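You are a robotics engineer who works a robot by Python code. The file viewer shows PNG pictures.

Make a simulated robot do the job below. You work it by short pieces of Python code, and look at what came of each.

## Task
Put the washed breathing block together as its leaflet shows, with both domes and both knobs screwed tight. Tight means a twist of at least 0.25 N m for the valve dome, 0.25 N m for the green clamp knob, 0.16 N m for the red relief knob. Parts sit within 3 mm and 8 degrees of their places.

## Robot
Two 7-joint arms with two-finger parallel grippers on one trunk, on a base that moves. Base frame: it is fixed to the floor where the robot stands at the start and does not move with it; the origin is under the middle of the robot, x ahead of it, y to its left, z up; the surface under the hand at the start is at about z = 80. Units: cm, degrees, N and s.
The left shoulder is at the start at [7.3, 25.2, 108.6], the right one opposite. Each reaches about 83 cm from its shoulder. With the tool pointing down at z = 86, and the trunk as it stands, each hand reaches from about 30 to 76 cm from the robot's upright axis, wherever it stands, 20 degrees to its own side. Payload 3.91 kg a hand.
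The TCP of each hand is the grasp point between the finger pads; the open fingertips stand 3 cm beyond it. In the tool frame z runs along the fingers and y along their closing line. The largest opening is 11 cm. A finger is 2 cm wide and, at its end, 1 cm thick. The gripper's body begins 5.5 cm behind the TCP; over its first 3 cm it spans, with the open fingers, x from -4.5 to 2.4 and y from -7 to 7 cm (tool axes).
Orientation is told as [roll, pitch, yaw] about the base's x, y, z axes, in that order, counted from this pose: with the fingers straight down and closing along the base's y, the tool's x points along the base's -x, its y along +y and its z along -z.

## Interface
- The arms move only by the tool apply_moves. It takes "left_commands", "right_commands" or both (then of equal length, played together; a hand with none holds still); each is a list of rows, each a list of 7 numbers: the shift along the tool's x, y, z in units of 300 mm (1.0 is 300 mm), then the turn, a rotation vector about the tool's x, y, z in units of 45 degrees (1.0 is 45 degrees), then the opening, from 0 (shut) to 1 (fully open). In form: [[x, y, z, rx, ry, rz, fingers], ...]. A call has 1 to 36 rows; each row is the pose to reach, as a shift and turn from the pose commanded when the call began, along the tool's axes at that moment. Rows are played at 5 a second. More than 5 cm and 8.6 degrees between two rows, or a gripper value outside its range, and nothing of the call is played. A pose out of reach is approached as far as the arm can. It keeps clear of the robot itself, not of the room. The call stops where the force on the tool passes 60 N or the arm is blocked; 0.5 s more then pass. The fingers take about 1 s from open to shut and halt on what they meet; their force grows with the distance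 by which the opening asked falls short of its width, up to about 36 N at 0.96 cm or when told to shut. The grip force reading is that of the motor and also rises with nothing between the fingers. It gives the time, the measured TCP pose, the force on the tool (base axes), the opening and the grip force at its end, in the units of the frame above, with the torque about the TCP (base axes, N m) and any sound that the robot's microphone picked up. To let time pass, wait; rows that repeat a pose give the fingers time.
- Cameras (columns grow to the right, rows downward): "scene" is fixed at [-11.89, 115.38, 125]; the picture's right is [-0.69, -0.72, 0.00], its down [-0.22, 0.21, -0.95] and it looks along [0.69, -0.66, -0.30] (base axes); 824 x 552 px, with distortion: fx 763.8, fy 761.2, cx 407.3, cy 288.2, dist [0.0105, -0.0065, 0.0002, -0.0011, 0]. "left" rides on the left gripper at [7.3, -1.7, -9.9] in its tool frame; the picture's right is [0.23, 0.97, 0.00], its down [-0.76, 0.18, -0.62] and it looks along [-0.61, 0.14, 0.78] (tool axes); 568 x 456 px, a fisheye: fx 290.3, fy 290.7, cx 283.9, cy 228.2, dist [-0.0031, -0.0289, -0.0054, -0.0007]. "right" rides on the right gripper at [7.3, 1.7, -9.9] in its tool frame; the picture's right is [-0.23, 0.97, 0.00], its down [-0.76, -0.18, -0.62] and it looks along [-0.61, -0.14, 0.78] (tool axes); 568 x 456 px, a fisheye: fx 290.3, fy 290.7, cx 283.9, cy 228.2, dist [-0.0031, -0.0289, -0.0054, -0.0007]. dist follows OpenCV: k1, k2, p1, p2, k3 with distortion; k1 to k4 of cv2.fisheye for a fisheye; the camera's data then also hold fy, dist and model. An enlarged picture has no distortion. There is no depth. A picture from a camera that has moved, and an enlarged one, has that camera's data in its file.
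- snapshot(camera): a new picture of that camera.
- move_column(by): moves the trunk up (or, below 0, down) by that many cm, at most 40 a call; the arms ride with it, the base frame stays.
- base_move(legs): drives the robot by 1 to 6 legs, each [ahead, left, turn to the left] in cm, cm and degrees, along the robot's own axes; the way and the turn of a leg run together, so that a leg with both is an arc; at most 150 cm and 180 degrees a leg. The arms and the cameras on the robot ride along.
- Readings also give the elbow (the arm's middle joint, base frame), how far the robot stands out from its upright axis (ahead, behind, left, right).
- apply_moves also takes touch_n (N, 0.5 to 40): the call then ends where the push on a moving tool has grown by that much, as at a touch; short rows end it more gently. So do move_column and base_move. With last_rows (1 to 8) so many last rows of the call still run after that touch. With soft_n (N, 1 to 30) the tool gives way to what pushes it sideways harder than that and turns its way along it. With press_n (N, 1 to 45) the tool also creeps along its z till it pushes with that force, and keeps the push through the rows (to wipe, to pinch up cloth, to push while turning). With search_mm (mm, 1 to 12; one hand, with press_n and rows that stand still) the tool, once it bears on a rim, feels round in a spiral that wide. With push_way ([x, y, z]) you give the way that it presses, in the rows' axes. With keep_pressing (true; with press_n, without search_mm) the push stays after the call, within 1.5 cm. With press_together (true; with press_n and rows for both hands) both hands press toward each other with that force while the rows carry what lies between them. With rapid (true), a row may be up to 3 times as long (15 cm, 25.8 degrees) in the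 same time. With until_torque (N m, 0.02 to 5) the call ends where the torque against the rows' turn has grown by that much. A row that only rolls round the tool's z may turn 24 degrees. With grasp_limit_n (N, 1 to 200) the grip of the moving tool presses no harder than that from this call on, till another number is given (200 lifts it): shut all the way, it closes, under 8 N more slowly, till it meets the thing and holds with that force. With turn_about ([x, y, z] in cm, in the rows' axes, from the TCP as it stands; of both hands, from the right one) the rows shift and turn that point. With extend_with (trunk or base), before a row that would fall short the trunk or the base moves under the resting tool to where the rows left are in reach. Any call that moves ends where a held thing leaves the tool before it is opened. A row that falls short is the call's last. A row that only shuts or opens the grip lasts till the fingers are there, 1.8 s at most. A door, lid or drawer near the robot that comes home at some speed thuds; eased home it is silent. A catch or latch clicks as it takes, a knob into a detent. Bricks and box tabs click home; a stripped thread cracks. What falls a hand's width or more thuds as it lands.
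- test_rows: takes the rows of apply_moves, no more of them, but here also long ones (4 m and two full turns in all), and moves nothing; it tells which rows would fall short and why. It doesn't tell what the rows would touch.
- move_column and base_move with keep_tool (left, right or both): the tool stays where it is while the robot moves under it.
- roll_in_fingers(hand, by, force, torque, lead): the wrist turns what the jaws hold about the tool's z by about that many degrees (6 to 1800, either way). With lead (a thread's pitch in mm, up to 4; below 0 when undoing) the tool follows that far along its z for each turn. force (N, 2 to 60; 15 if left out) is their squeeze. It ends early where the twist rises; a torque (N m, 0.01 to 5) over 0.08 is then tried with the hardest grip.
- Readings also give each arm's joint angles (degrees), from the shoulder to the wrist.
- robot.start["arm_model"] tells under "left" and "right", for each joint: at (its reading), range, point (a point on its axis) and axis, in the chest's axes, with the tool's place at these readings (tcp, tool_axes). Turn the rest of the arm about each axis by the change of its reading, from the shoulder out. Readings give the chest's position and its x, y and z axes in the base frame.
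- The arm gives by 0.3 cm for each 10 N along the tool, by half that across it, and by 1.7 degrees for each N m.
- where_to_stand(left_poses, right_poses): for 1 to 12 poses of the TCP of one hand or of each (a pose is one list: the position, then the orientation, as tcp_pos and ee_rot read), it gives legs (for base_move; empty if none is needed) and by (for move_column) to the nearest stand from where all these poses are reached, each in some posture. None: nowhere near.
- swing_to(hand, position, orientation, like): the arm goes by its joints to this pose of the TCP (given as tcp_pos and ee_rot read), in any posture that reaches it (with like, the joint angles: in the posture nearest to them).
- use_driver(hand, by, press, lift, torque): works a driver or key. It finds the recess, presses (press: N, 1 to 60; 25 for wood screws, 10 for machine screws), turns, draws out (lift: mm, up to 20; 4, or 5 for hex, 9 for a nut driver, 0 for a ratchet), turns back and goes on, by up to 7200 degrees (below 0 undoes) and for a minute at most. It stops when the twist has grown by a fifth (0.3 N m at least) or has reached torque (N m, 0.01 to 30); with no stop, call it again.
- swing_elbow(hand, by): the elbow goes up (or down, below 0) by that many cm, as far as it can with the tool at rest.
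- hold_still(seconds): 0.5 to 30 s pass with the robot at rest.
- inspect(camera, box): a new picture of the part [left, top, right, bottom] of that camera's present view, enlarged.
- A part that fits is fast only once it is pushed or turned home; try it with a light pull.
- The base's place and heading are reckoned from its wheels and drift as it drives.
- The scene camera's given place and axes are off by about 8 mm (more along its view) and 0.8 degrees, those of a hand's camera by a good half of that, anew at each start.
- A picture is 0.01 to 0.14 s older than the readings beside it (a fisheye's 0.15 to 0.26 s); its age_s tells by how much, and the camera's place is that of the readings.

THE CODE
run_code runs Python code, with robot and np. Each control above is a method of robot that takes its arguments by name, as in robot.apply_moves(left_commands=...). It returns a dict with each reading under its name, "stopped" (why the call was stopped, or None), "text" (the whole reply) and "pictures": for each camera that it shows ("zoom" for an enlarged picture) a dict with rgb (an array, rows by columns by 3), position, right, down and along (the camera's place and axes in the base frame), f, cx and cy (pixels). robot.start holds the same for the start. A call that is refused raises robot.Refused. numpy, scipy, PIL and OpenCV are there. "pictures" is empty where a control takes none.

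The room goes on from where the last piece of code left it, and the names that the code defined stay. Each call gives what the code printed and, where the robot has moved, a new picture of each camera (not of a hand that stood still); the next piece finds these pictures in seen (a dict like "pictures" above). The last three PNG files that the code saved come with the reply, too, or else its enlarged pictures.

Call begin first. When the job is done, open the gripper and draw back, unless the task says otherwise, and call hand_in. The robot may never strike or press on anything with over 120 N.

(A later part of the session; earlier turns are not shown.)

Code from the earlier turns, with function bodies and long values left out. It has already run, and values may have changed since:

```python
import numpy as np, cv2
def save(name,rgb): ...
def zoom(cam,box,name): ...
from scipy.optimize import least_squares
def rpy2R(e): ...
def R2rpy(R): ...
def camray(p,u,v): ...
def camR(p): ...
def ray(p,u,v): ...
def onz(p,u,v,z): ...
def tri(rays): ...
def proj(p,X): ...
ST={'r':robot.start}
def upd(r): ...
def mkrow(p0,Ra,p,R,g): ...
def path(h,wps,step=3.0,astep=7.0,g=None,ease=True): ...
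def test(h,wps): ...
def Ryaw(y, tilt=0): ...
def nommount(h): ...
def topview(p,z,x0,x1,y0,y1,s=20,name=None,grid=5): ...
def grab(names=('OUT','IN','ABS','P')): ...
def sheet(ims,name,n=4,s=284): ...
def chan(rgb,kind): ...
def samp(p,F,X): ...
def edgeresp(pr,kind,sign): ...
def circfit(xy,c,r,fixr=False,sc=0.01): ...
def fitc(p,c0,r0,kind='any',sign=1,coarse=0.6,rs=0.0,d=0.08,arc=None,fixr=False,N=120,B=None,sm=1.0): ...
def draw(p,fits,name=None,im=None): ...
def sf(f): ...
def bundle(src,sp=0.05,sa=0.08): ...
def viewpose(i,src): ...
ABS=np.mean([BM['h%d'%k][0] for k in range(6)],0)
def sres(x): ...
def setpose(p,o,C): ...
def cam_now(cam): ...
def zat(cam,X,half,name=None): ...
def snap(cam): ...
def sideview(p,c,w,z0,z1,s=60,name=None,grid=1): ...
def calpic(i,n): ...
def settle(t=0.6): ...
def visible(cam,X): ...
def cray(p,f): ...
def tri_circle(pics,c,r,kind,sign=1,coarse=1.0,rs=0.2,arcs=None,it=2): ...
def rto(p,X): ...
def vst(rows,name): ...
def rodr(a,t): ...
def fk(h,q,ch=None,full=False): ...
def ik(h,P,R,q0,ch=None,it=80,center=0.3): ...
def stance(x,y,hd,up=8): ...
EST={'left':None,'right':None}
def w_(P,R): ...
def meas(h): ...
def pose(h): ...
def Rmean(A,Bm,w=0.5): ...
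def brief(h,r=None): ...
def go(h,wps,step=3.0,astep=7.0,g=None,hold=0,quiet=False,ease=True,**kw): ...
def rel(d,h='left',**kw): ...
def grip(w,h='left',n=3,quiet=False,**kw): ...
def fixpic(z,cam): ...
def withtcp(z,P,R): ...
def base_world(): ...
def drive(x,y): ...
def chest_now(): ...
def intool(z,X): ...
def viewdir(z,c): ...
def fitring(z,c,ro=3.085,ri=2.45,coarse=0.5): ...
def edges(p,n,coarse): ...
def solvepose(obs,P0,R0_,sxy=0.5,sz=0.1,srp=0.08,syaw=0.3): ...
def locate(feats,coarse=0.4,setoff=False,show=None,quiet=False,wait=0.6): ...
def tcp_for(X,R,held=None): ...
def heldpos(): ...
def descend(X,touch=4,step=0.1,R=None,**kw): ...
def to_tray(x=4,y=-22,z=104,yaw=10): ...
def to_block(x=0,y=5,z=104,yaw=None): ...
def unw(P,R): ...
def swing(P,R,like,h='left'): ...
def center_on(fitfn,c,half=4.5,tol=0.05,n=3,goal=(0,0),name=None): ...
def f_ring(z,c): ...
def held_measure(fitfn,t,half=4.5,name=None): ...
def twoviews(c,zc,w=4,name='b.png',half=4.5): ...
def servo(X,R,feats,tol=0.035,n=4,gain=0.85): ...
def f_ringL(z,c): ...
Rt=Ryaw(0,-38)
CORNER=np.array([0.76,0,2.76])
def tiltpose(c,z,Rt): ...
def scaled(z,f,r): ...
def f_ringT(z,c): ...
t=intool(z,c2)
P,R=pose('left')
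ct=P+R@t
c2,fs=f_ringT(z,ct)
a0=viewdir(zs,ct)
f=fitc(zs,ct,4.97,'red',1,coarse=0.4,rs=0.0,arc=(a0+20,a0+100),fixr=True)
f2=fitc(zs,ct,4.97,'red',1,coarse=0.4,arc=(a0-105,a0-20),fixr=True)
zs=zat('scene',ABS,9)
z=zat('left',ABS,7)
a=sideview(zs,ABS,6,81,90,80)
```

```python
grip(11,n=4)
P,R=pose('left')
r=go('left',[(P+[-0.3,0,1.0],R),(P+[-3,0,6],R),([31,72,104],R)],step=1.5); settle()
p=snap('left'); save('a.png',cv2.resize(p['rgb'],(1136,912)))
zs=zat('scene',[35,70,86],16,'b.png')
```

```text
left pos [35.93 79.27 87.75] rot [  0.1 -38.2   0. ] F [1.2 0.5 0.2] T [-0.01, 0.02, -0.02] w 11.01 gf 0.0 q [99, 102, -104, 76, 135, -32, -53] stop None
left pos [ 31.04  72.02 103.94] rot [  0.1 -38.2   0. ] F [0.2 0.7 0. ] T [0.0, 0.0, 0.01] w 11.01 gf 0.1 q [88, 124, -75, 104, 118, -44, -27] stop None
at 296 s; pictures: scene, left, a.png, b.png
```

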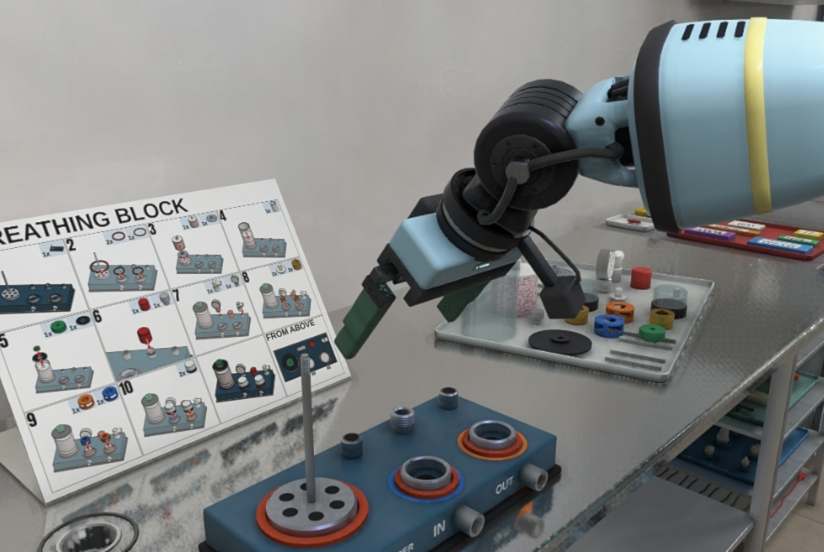

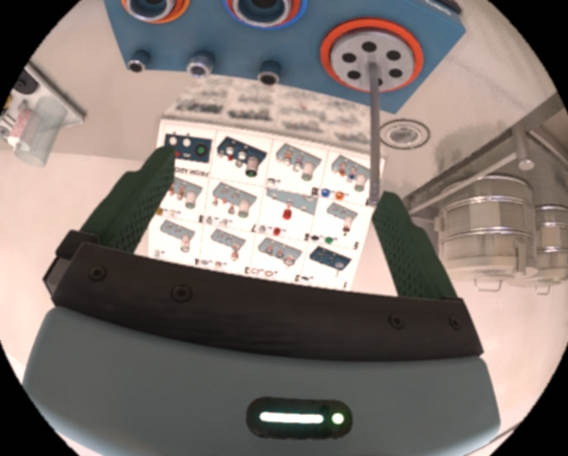

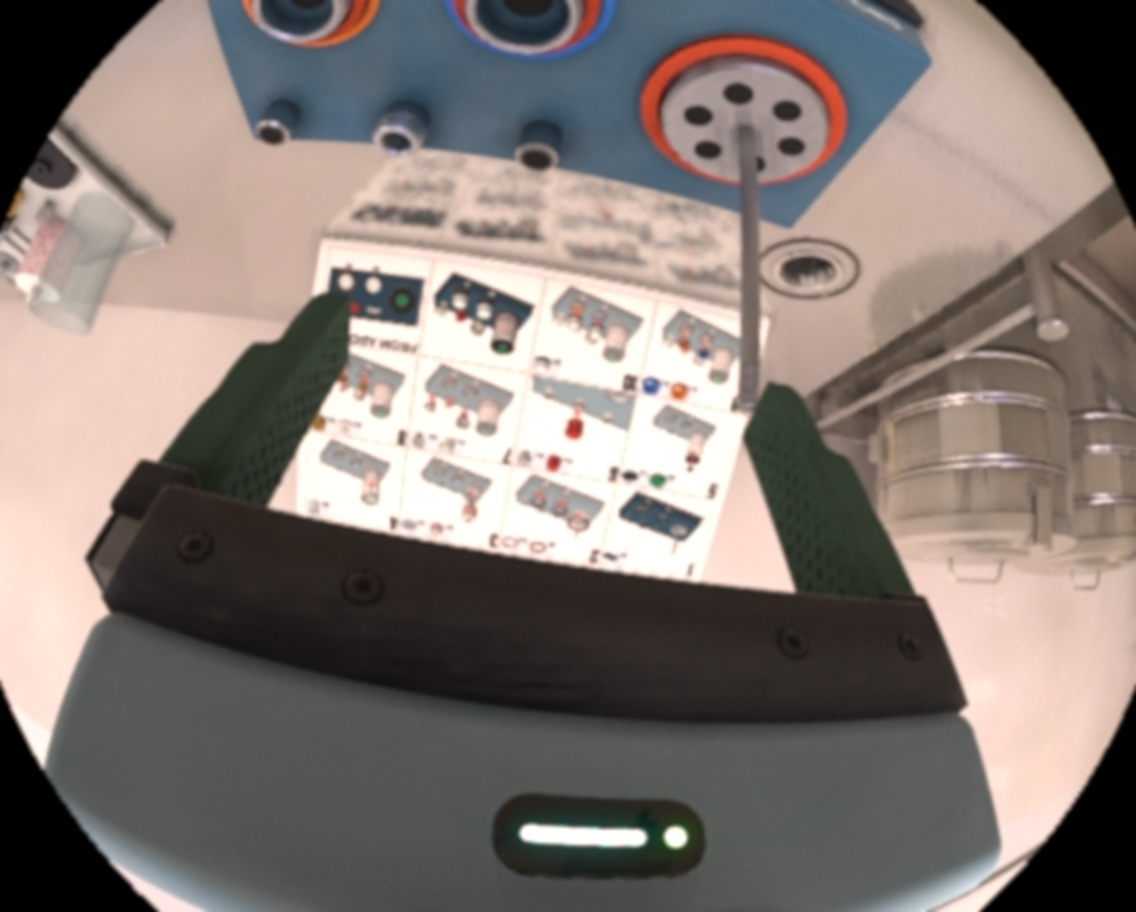

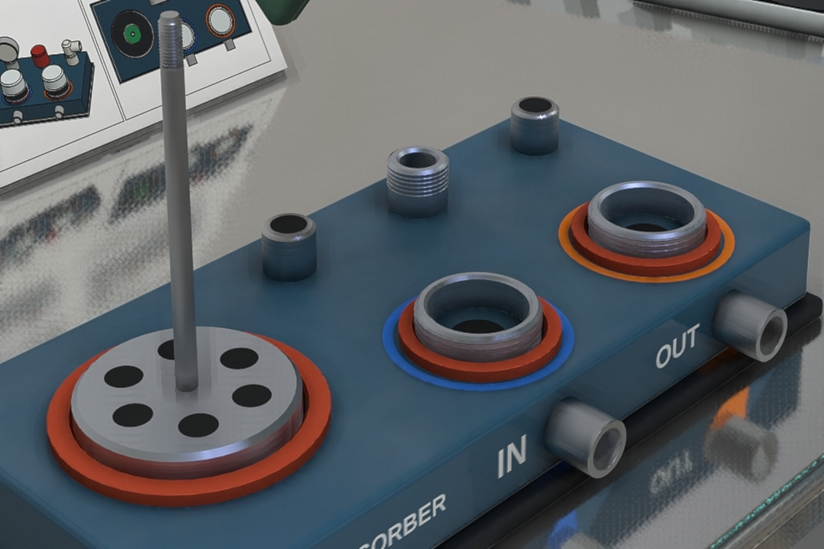

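```python
ims=[]
for box in ([200,226,250,268],[310,200,360,245],[205,183,262,236],[214,133,270,180],[262,188,315,240],[316,150,376,203]):
    z=robot.inspect(camera='left',box=box)['pictures']['zoom']; ims.append(z['rgb'][::-1,::-1])
sheet(ims,'a.png',n=3,s=568)
```

```text
at 296 s; pictures: a.png
```

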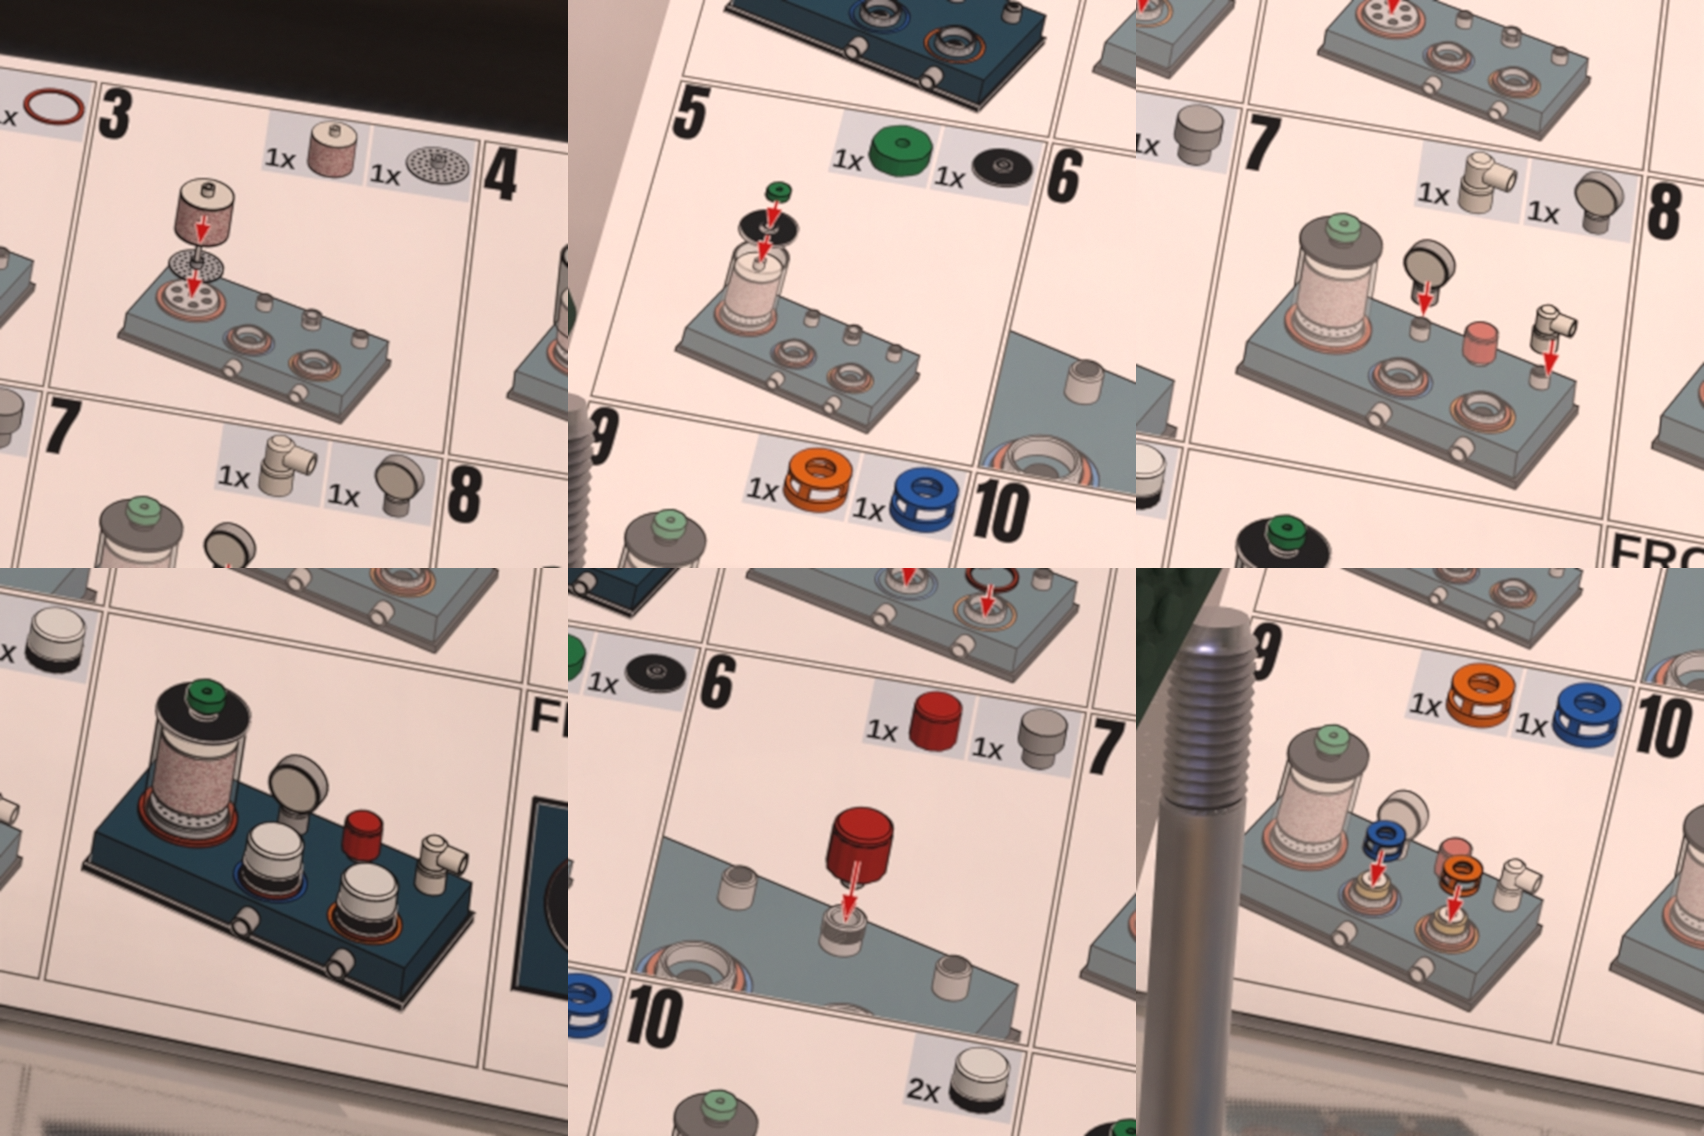

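```python
r=go('left',([38,55,106],Ryaw(0)),step=3)
to_tray(7.5,-26,yaw=-20)
Rs=Ryaw(-63,-38); cS=np.array([72.3,-8.5,82.05])
print(test('left',[([68,-5,98],Ryaw(-40)),([71,-6,92],Ryaw(-63)),(tiltpose(cS,88,Rs),Rs),(tiltpose(cS,81,Rs),Rs)]))
r=go('left',[([68,-5,99],Ryaw(-40)),([71,-7,93],Ryaw(-63))],g=4.2/11); settle()
z=zat('left',cS,5.5)
f1=fitc(z,cS,0.47,'dark',coarse=0.8,rs=0.04); f2=fitc(z,cS+[0,0,-1.42],3.85,'any',coarse=0.8,rs=0.1); print(sf(f1),sf(f2)); draw(z,[f1,f2],'a.png')
z=zat('left',[66,-4,82],13); topview(z,81,55,80,-18,10,28,'b.png',grid=1)
```

```text
left pos [ 37.96  54.92 105.96] rot [0.  0.1 0. ] F [-0.9 -0.1 -1. ] T [-0.01, -0.02, -0.01] w 11.01 gf 0.2 q [58, 85, -15, 110, 93, -110, 22] stop None
base [  7.84 -26.33  -0.26]
left pos [ 49.46  15.5  106.08] rot [  0.1   0.5 -20.1] F [0.2 0.  0.2] T [0.02, 0.0, 0.02] w 11.01 gf 0.0 q [86, 71, -39, 112, 90, -116, 17] stop None
every row is in reach
left pos [71.17 -7.1  93.15] rot [  0.3   0.  -63. ] F [-0.2 -0.4 -0.3] T [0.01, -0.02, -0.02] w 4.22 gf 0.0 q [103, 23, -76, 62, 76, -94, -25] stop None
c [72.71, -8.234, 82.05] r 0.475 inl 1.00 rms 0.006 c [72.712, -8.318, 80.63] r 3.975 inl 0.58 rms 0.011
at 309 s; pictures: scene, right, left, a.png, b.png
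```

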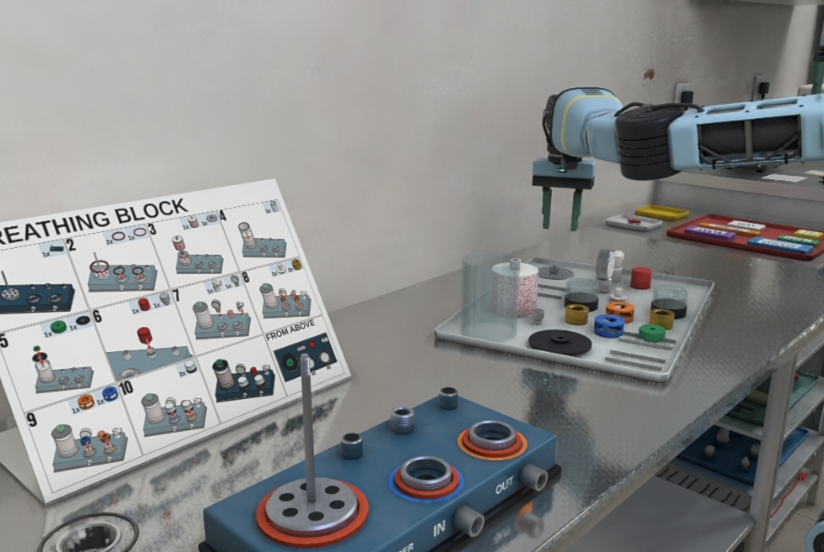

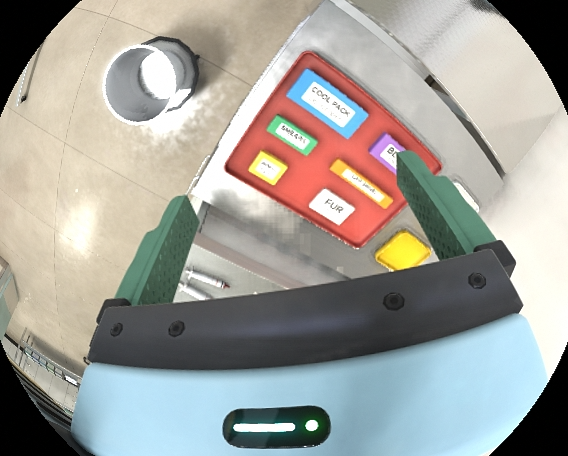

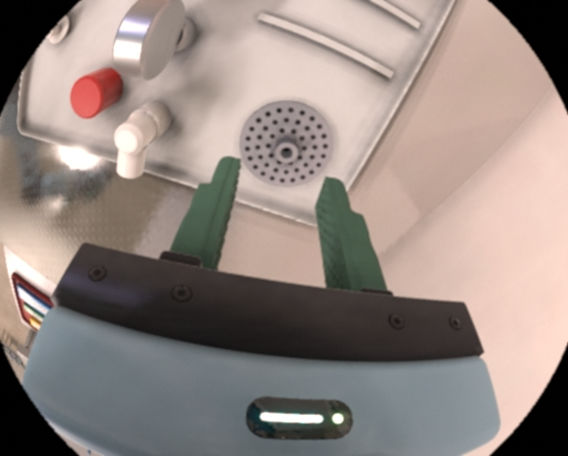

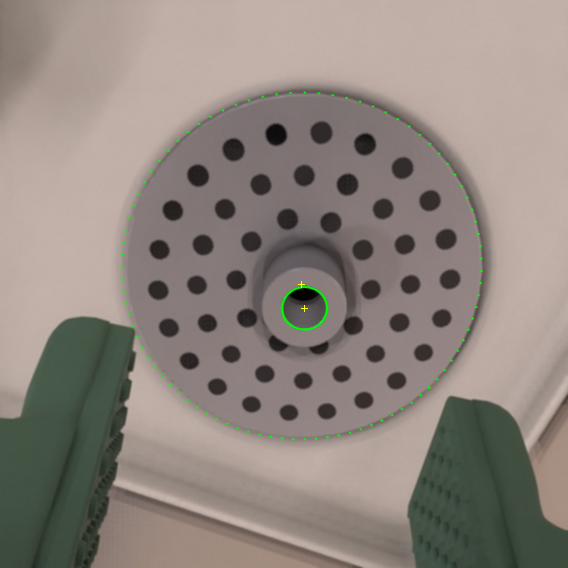

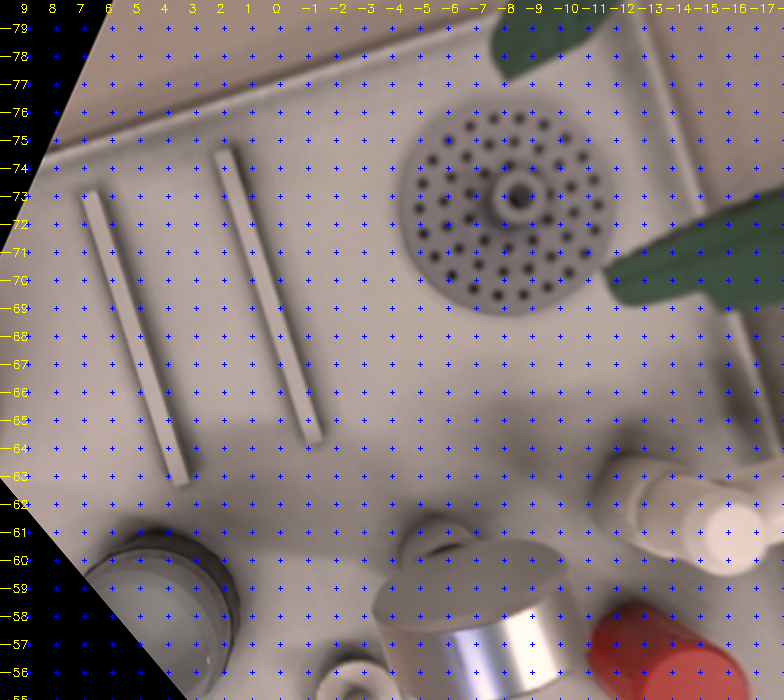

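```python
zS=zat('left',[72.7,-8.25,80.7],5)
def blobs(z,c,ext,zp,rr=0.2):
    s=60; im=topview(z,zp,c[0]-ext,c[0]+ext,c[1]-ext,c[1]+ext,s,grid=0); g=im.astype(np.float32).mean(2)
    bg=cv2.medianBlur(g.astype(np.uint8),71).astype(np.float32); m=(g<0.62*bg).astype(np.uint8)
    n,lab,st,cen=cv2.connectedComponentsWithStats(m); out=[]
    for k in range(1,n):
        r_=np.sqrt(st[k,4]/np.pi)/s
        if 0.6*rr<r_<1.35*rr and abs(st[k,2]-st[k,3])<0.3*st[k,2]: out.append([c[0]+ext-(cen[k,1]+.5)/s,c[1]+ext-(cen[k,0]+.5)/s,zp])
    return np.array(out)
H=blobs(zS,[72.7,-8.25],4,80.63); d=np.hypot(H[:,0]-72.7,H[:,1]+8.25)
for lo,hi in[(1,1.9),(1.9,2.8),(2.8,3.6)]:
    k=(d>lo)&(d<hi); cc,rr,res=circfit(H[k,:2],[72.7,-8.25],d[k].mean()); print(k.sum(),cc,rr,res.std())
f1=fitc(zS,[72.71,-8.23,82.05],0.475,'dark',coarse=0.3); print(sf(f1), zS['position'])
cS=np.array([cc[0],cc[1],80.63]); EST['left']=zS['tcp']
r=go('left',[(tiltpose(cS,90,Rs),Rs)],step=2,astep=5); r=go('left',(tiltpose(cS,84,Rs),Rs),step=0.5,touch_n=3); settle()
zs=zat('scene',[68,-3,87],16,'a.png'); z=zat('left',cS,5,'b.png')
```

```text
9 [72.76 -8.29] 1.499952486915325 0.03004761069944477
16 [72.76 -8.3 ] 2.371146344824575 0.0026458247840286304
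22 [72.76 -8.3 ] 3.2423650604562346 0.0025024698852920083
c [72.71, -8.232, 82.05] r 0.475 inl 1.00 rms 0.006 [ 66.45  -1.19 103.09]
left pos [72.18 -7.39 92.73] rot [ -0.3 -38.  -63.1] F [ 0.9 -0.9  0.7] T [0.02, -0.02, 0.01] w 4.22 gf 0.0 q [89, 37, -61, 76, 88, -65, -35] stop None
left pos [72.24 -7.35 86.64] rot [ -0.3 -38.  -63.1] F [0.2 0.2 0.1] T [0.0, 0.03, 0.02] w 4.22 gf 0.0 q [83, 35, -61, 72, 86, -60, -40] stop None
at 315 s; pictures: scene, left, a.png, b.png
```

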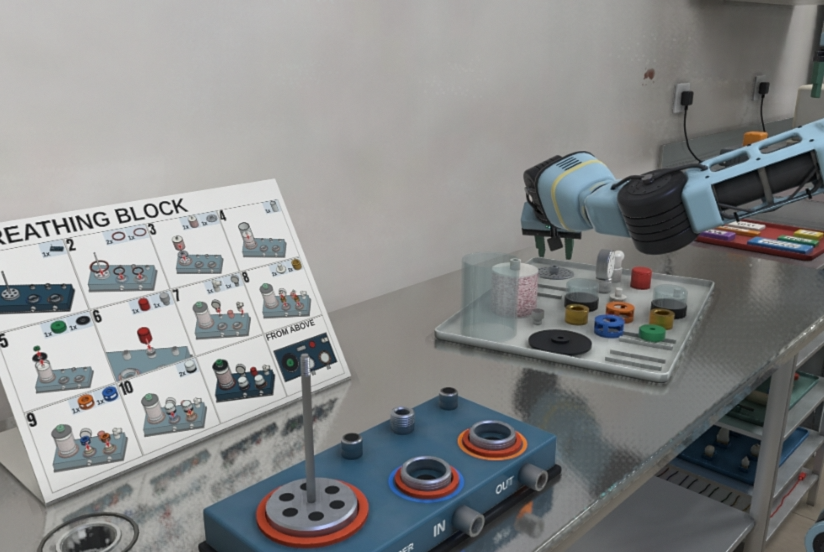

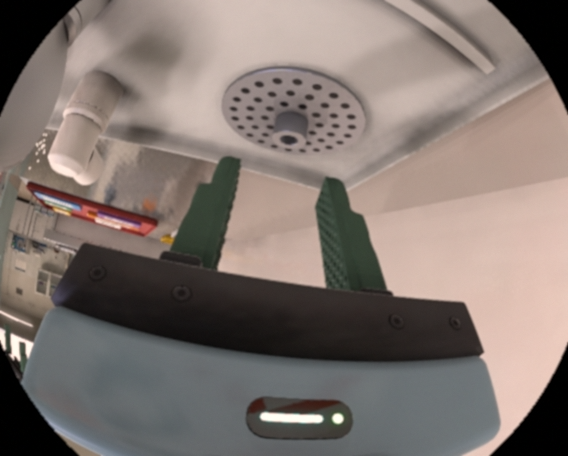

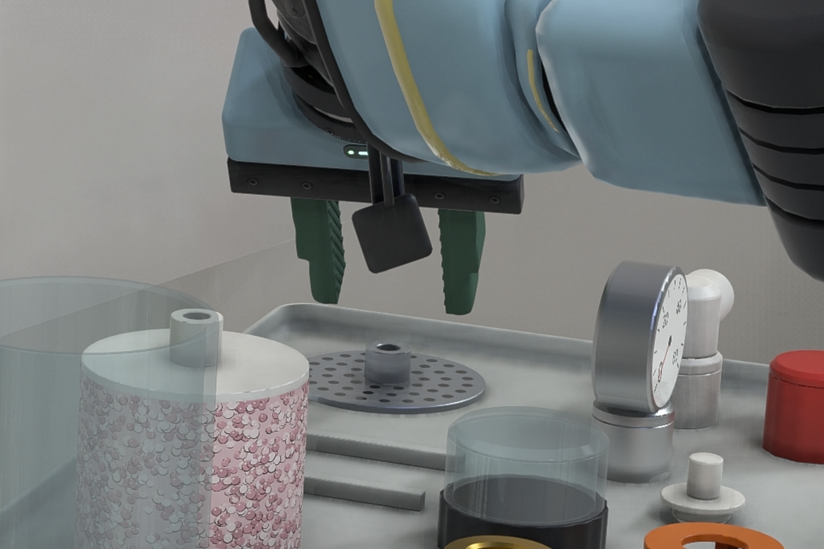

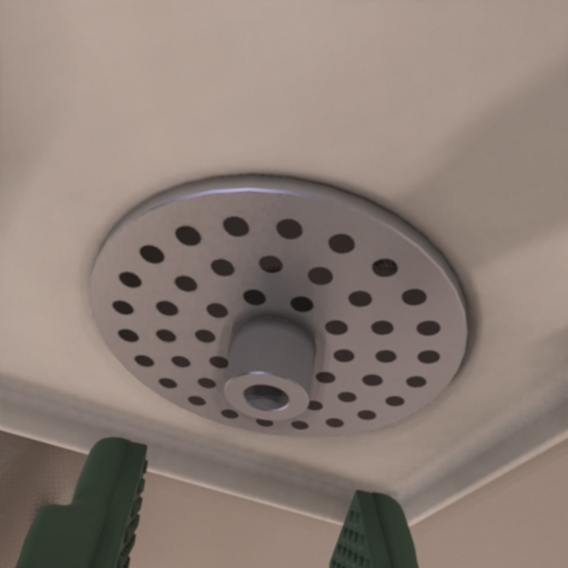

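```python
print('elbow',ST['r']['left_elbow'])
RAD=np.array([1.5,2.371,3.242])
def f_sieve(z,c):
    c=np.array(c,float); H=blobs(z,c,4.2,c[2]); o=z['position']; D=H-o
    def res(x):
        n=np.array([x[3],x[4],1.]); n/=np.linalg.norm(n); X=o+D*(((x[:3]-o)@n)/(D@n))[:,None]
        d=np.linalg.norm(X-x[:3],axis=1); return np.concatenate([d-RAD[np.abs(d[:,None]-RAD).argmin(1)],x[3:]*0.3])
    best=None
    for dx in(-.3,0,.3):
        for dy in(-.3,0,.3):
            s=least_squares(res,[c[0]+dx,c[1]+dy,c[2],0,0],loss='cauchy',f_scale=0.02)
            if best is None or s.cost<best.cost: best=s
    x=best.x; print('  sieve',len(H),'holes',np.round(x[:3],3).tolist(),'tilt',np.degrees(x[3:]),'med res %.3f'%np.median(np.abs(best.fun)))
    return x[:3],[dict(c=x[:3],r=rr,B=np.eye(3),inl=1) for rr in RAD]
c,fs=f_sieve(z,cS); print('corner',z['tcp'][0]+z['tcp'][1]@CORNER)
r=upd(robot.swing_elbow(hand='left',by=6)); EST['left']=None; brief('left'); print(r['left_elbow'])
settle(); z=zat('left',cS,5); c,fs=f_sieve(z,cS); EST['left']=z['tcp']; print('corner',z['tcp'][0]+z['tcp'][1]@CORNER)
r=go('left',(tiltpose(c,82.3,Rs),Rs),step=0.3,touch_n=2.5); settle()
z=zat('left',cS,5); c,fs=f_sieve(z,c); EST['left']=z['tcp']; print('corner',z['tcp'][0]+z['tcp'][1]@CORNER); draw(z,fs,'a.png')
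```

```text
elbow [38.77, 15.75, 102.56]
  sieve 44 holes [72.698, -8.388, 80.739] tilt [0.01 0.04] med res 0.002
corner [72.67 -8.35 83.95]
left pos [72.28 -7.33 86.69] rot [ -0.2 -37.9 -63.1] F [ 0.5 -0.7  0.1] T [-0.02, 0.0, 0.0] w 4.22 gf 0.1 q [99, 38, -90, 72, 106, -46, -41] stop None
[40.5, 17.09, 108.5]
  sieve 44 holes [72.695, -8.373, 80.728] tilt [ 0.01 -0.05] med res 0.002
corner [72.72 -8.34 83.99]
left pos [72.07 -7.26 85.1 ] rot [  0.1 -38.  -63.1] F [-0.6 -0.2  0.2] T [-0.01, 0.0, 0.03] w 4.22 gf 0.0 q [98, 38, -90, 71, 106, -45, -42] stop None
  sieve 43 holes [72.643, -8.329, 80.72] tilt [-0.01 -0.01] med res 0.002
corner [72.6  -8.25 82.37]
at 320 s; pictures: scene, left, a.png
```

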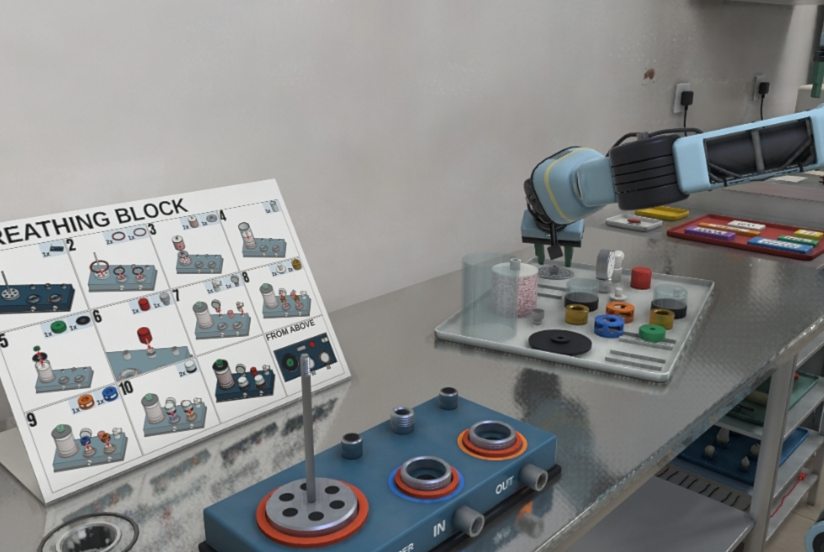

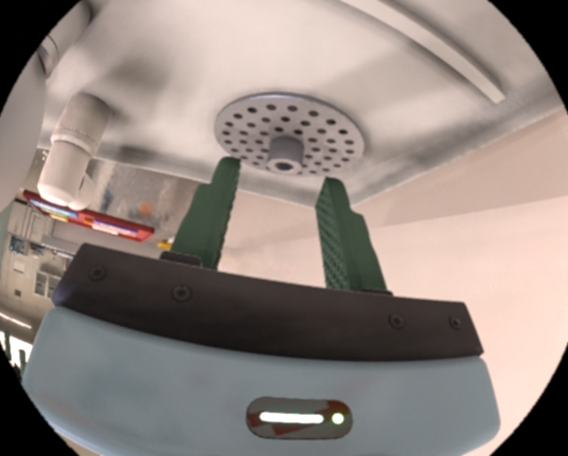

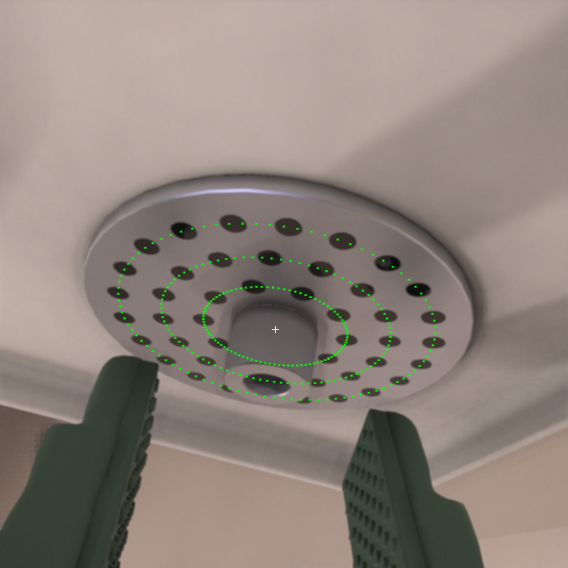

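```python
RAD=RAD*0.9945
c,fs=f_sieve(z,c)
back=Rs@np.array([1.,0,0]); back[2]=0; back/=np.linalg.norm(back)
r=go('left',(tiltpose(c+0.05*back,c[2]+0.47,Rs),Rs),step=0.12,touch_n=2.5,ease=False); settle()
z=zat('left',c,5); c,fs=f_sieve(z,c); print('corner',z['tcp'][0]+z['tcp'][1]@CORNER, 'tool',intool(z,c))
grip(0,grasp_limit_n=24,n=8); settle()
z=zat('left',c,5); c,fs=f_sieve(z,c); t=intool(z,c); print(t)
r=rel([0,0,2.5],step=0.5)
t=held_measure(f_sieve,t,half=5,name='a.png')
```

```text
sieve 43 holes [72.603, -8.268, 80.763] tilt [-0.01 -0.02] med res 0.002
left pos [72.12 -7.38 83.79] rot [  0.1 -38.  -63.1] F [-0.4 -0.1 -1.1] T [0.03, 0.0, 0.02] w 4.22 gf 0.1 q [96, 37, -89, 70, 105, -44, -43] stop None
  sieve 36 holes [72.631, -8.274, 80.681] tilt [-0.04 -0.03] med res 0.002
corner [72.61 -8.3  81.12] tool [1.04 0.03 3.1 ]
left pos [72.11 -7.38 83.77] rot [  0.1 -38.  -63.1] F [-0.2  0.5 -0.1] T [0.02, 0.01, -0.01] w 1.67 gf 21.0 q [96, 37, -89, 70, 106, -44, -43] stop None
  sieve 32 holes [72.588, -8.306, 80.678] tilt [-0.07  0.01] med res 0.002
[ 1.03 -0.02  3.11]
left pos [72.1  -7.43 86.2 ] rot [  0.1 -38.  -63.1] F [ 0.  -0.4  0.2] T [0.0, 0.02, 0.02] w 1.67 gf 20.7 q [99, 38, -90, 72, 106, -45, -41] stop None
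  sieve 32 holes [72.626, -8.364, 83.147] tilt [-0.04 -0.04] med res 0.002
  held [1.037, -0.018, 3.108] [(1.492, 1.0), (2.358, 1.0), (3.224, 1.0)]
at 329 s; pictures: scene, left, a.png
```

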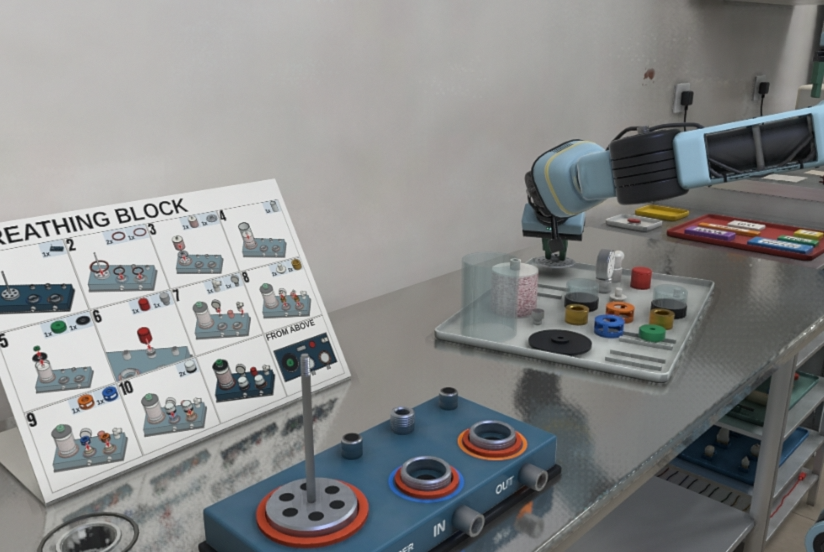

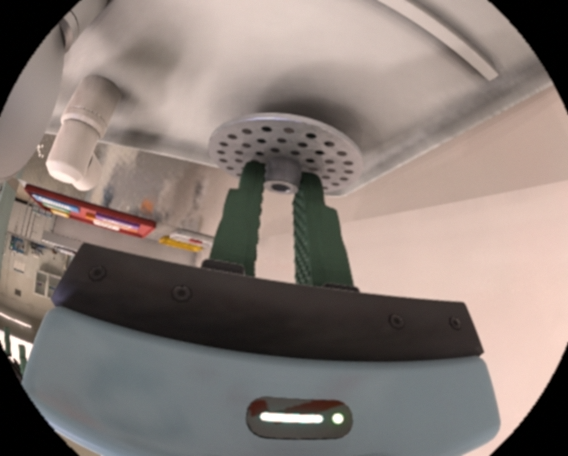

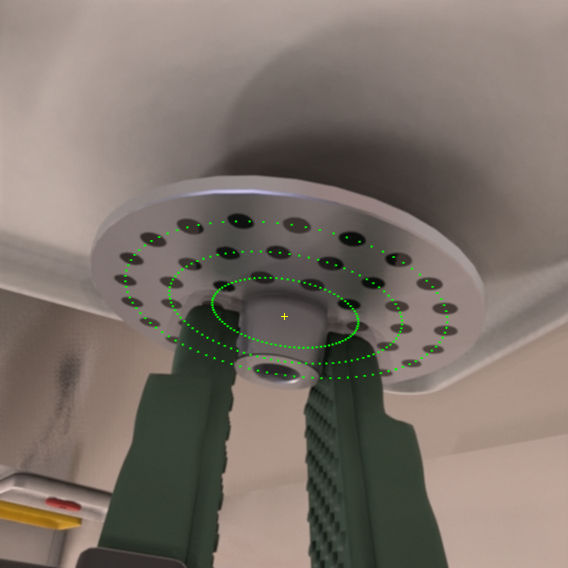

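```python
tS=t.copy(); HELD=t+Rs.T@np.array([0,0,-0.3]); print(HELD)
P,R=pose('left'); bx,by,_=base_world()
wp=[(P+[0,0,4],Rs),([68,-4,102],Rs),([bx+48,by+38,107],Ryaw(-25,-38))]
print(test('left',wp)); r=go('left',wp,step=2.5,astep=5)
drive(0,5); settle(1.0)
wp=[(tcp_for([37,70,105],Rt),Rt),(tcp_for([ABS[0],ABS[1],103.5],Rt),Rt)]
print(test('left',wp+[(tcp_for([ABS[0],ABS[1],86],Rt),Rt)]))
r=go('left',wp,step=2.5,astep=5)
locate(['IN','OUT','p1','p2','p3','ABS'],coarse=1.0,setoff=True,show='a.png')
t=held_measure(f_sieve,tS,half=5)
```

```text
[ 1.22 -0.02  3.34]
every row is in reach
left pos [ 55.76  11.6  106.94] rot [  0.1 -38.  -25. ] F [ 0.1  0.5 -0.8] T [0.03, -0.02, -0.03] w 1.67 gf 20.9 q [121, 86, -86, 121, 88, -62, 12] stop None
base [-0.21  5.14 -0.06]
left pos [ 47.81  42.94 106.96] rot [  0.1 -38.  -25. ] F [-0.4 -0.8 -0.6] T [-0.04, 0.0, 0.01] w 1.69 gf 20.1 q [121, 86, -86, 121, 88, -62, 12] stop None
every row is in reach
left pos [ 35.72  79.17 106.98] rot [  0.  -37.8   0. ] F [ 0.1 -0.6 -0.1] T [0.01, -0.01, 0.04] w 1.68 gf 20.2 q [120, 107, -81, 81, 104, -69, -28] stop None
loc [('p1', np.float64(1.0)), ('p2', np.float64(0.77)), ('p3', np.float64(0.91))] corr [ 0.51  0.06 -0.13 -0.11  0.06 -0.26] rms 0.011 P [36.248, 79.162, 106.819] rot [ -0.21 -37.74  -0.11]
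  sieve 33 holes [37.351, 79.149, 103.87] tilt [0.28 0.03] med res 0.003
  held [1.021, -0.015, 3.119] [(1.492, 1.0), (2.358, 1.0), (3.224, 1.0)]
at 344 s; pictures: scene, right, left, a.png
```

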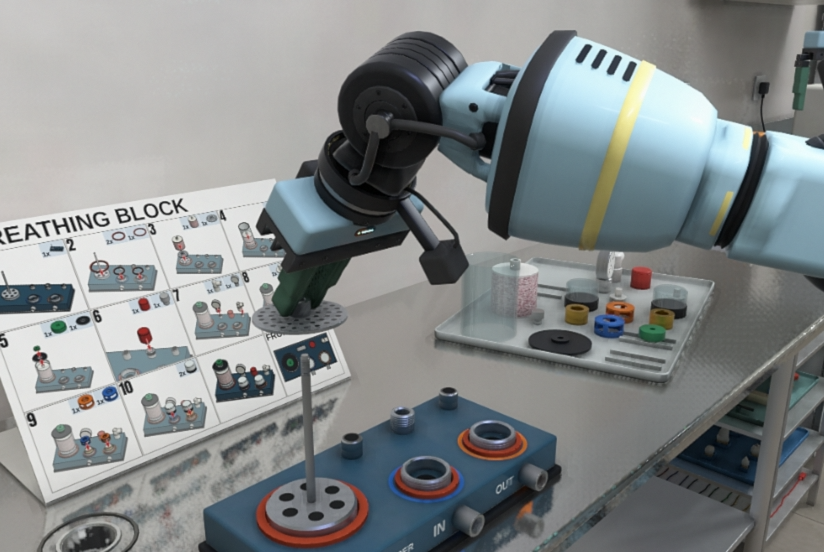

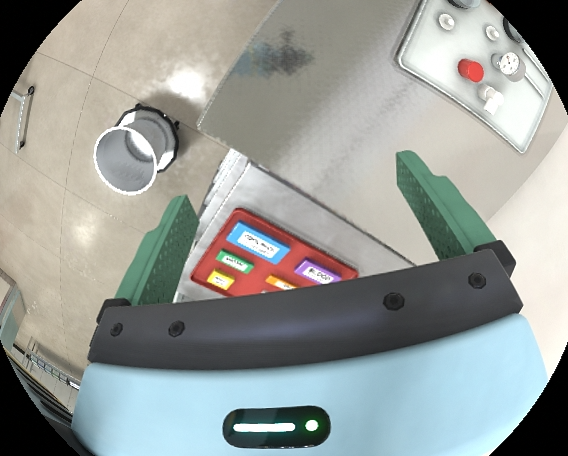

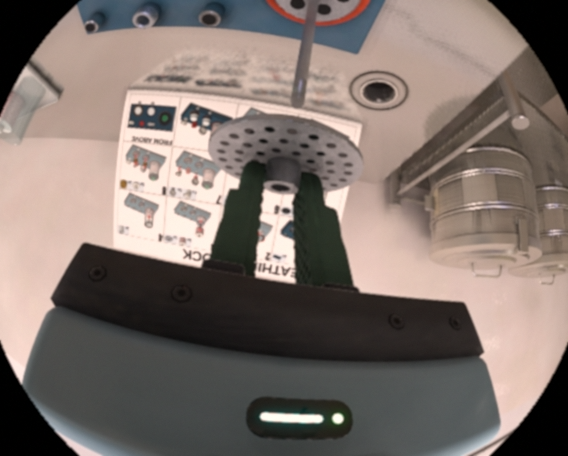

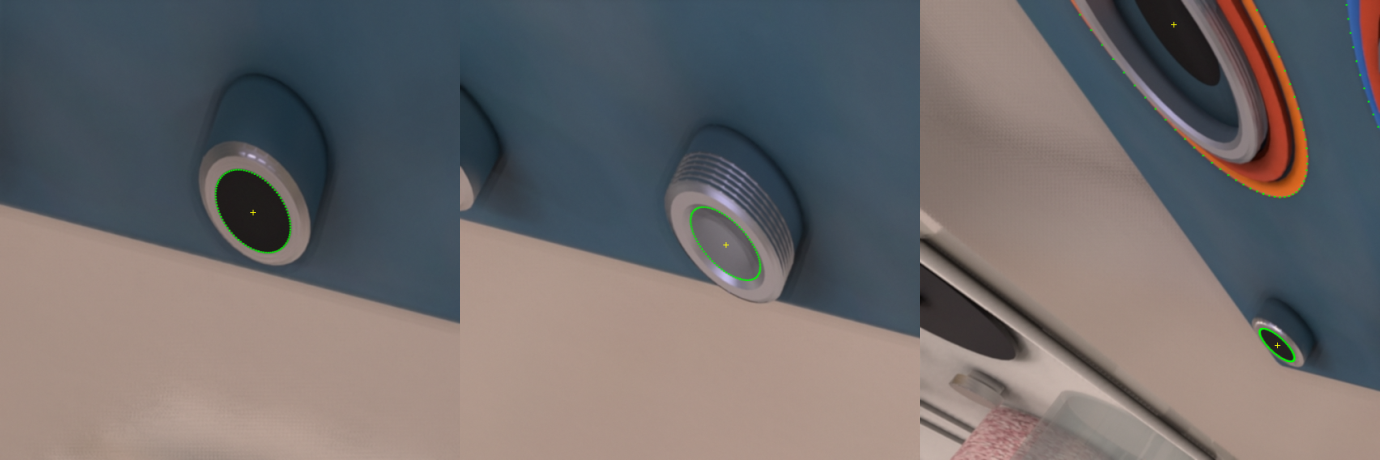

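```python
FA=['IN','p1','p3','ABS']
X=[ABS[0],ABS[1],100.8]
r=go('left',(tcp_for([ABS[0],ABS[1],101.8],Rt),Rt),step=0.6); locate(FA)
r=go('left',(tcp_for(X,Rt),Rt),step=0.3); e=servo(X,Rt,FA,tol=0.04,n=3)
def check_sieve():
    P,R=pose('left'); c=P+R@tS; z=withtcp(zat('left',c,5),P,R); c1,_=f_sieve(z,c)
    zs=zat('scene',c,7); c2,_=f_sieve(zs,c); Xc,err=tri([rto(z,c1),rto(zs,c2)]); print('tri',np.round(Xc,3).tolist(),np.round(err,3),'ABS',np.round(ABS,3).tolist())
    a=sideview(zs,ABS,4.5,96,105,80); vst([[a,cv2.resize(z['rgb'],(720,720))]],'a.png'); return Xc
Xc=check_sieve()
```

```text
left pos [ 35.58  79.33 105.26] rot [  0.  -38.5  -0.2] F [-0.2 -0.1 -0.2] T [-0.01, 0.0, 0.03] w 1.68 gf 20.3 q [120, 109, -84, 82, 105, -66, -30] stop None
loc [('p1', np.float64(1.0)), ('p3', np.float64(0.83))] corr [-0.04 -0.09 -0.05 -0.01  0.02  0.02] rms 0.009 P [35.576, 79.241, 105.237] rot [ -0.06 -38.53  -0.12]
left pos [ 35.73  79.22 104.2 ] rot [ -0.  -37.7   0.3] F [ 0.1 -0.5 -0.9] T [-0.07, 0.03, 0.01] w 1.69 gf 20.2 q [119, 109, -85, 82, 105, -64, -29] stop None
  servo err [0.006, 0.009, 0.035] ang [ 0.05 -0.26 -0.31]
  sieve 33 holes [36.82, 79.211, 101.064] tilt [0.36 0.02] med res 0.003
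  sieve 32 holes [36.721, 79.305, 101.138] tilt [0.31 0.01] med res 0.002
tri [36.844, 79.213, 101.064] [0.01 0.01] ABS [36.8, 79.216, 86.107]
at 348 s; pictures: scene, left, a.png
```

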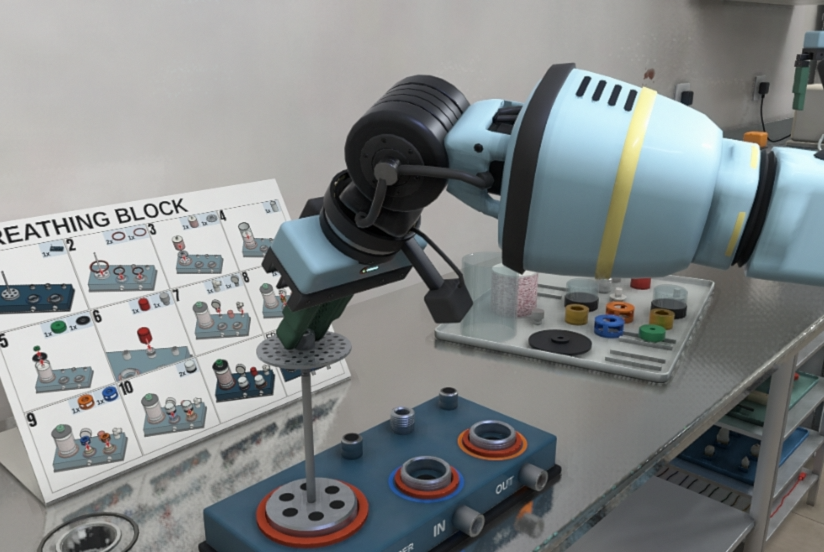

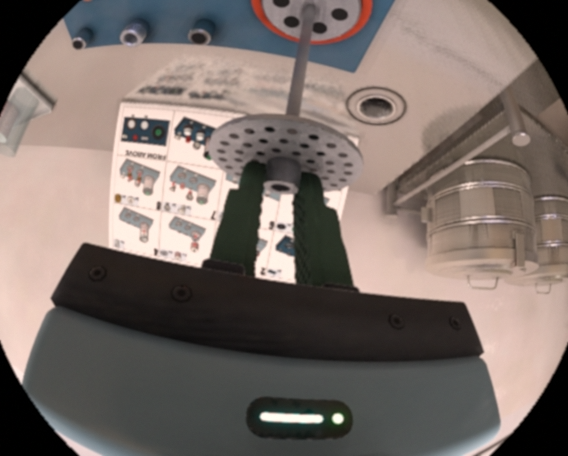

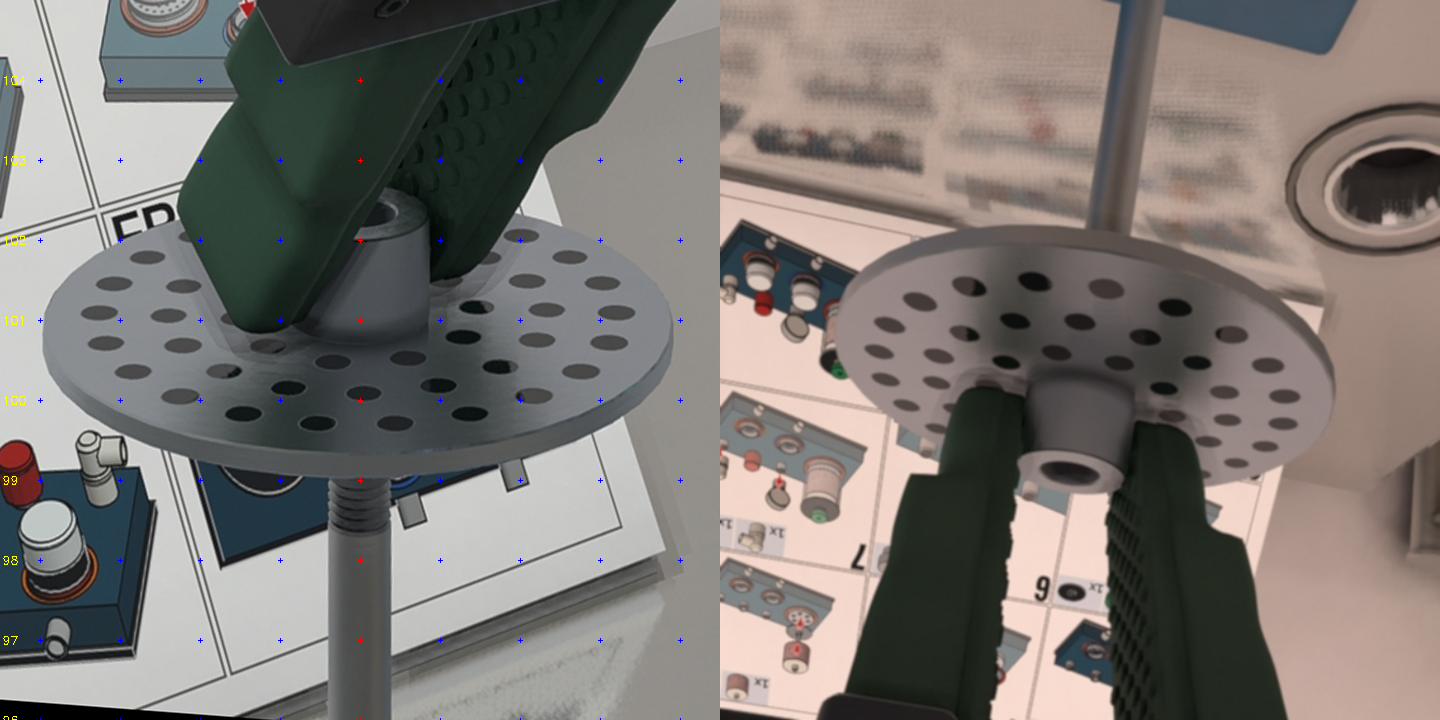

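```python
HELD=HELD+Rt.T@np.array([0.035,0,0])
def slide(c,zs_,feats,touch=4,step=0.2):
    for zz in zs_:
        r=descend([c[0],c[1],zz],touch=touch,step=step)
        locate(feats,quiet=True); print('   seen at',np.round(heldpos(),3).tolist(),'F',ST['r']['left_wrist_force'])
        if r.get('stopped'): return r
    return r
r=slide(ABS,[99.6,98.3],FA,step=0.08)
if not r['stopped']: r=slide(ABS,[96,93.5,91,88.5,86.6],FA)
zs=zat('scene',[ABS[0]-1,ABS[1],93],16,'a.png')
```

```text
left pos [ 35.75  79.36 103.05] rot [ -0.  -37.7   0.3] F [-0.8  0.   0.5] T [-0.01, 0.01, 0.0] w 1.68 gf 20.1 q [119, 109, -87, 82, 106, -62, -30] stop None
  held bottom at [36.8  79.22 99.6 ]
   seen at [36.88, 79.181, 99.693] F [-0.1, 0.2, -0.9]
left pos [ 35.91  79.28 101.82] rot [  0.  -37.7   0.2] F [-0.1  0.3 -0.2] T [0.03, 0.01, -0.02] w 1.68 gf 20.6 q [118, 109, -89, 82, 107, -60, -31] stop None
  held bottom at [36.8  79.22 98.3 ]
   seen at [36.804, 79.245, 98.312] F [-0.7, 0.7, -0.3]
left pos [35.64 79.33 99.34] rot [  0.  -37.7   0.2] F [-0.2 -0.1 -1.3] T [-0.04, -0.01, 0.0] w 1.68 gf 20.1 q [118, 110, -93, 83, 108, -56, -32] stop None
  held bottom at [36.8  79.22 96.  ]
   seen at [36.72, 79.215, 95.959] F [0.1, -0.3, -0.1]
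left pos [35.79 79.5  96.77] rot [  0.1 -37.8   0.2] F [ 0.1 -0.8 -0.8] T [0.02, 0.02, -0.03] w 1.69 gf 20.1 q [118, 109, -97, 82, 110, -52, -34] stop None
  held bottom at [36.8  79.22 93.5 ]
   seen at [36.829, 79.21, 93.463] F [0.3, 0.0, 0.7]
left pos [35.82 79.34 94.49] rot [ -0.  -37.7   0.3] F [-0.3  0.4  0.3] T [0.0, 0.01, 0.0] w 1.68 gf 20.7 q [116, 109, -100, 82, 112, -48, -36] stop None
  held bottom at [36.8  79.22 91.  ]
   seen at [36.802, 79.233, 91.101] F [0.1, -0.4, -0.5]
left pos [35.71 79.34 91.85] rot [  0.  -37.7   0.2] F [ 0.  -0.8 -0.2] T [-0.02, 0.06, 0.04] w 1.68 gf 20.4 q [116, 108, -104, 81, 115, -44, -39] stop None
  held bottom at [36.8  79.22 88.5 ]
   seen at [36.845, 79.216, 88.498] F [-0.7, 0.0, -0.2]
left pos [35.63 79.44 89.96] rot [  0.1 -37.8   0.2] F [ 0.   0.  -1.2] T [-0.03, 0.0, 0.0] w 1.68 gf 20.0 q [116, 107, -108, 80, 118, -41, -41] stop None
  held bottom at [36.8  79.22 86.6 ]
   seen at [36.761, 79.283, 86.601] F [-0.4, -0.5, -0.3]
at 374 s; pictures: scene, left, a.png
```

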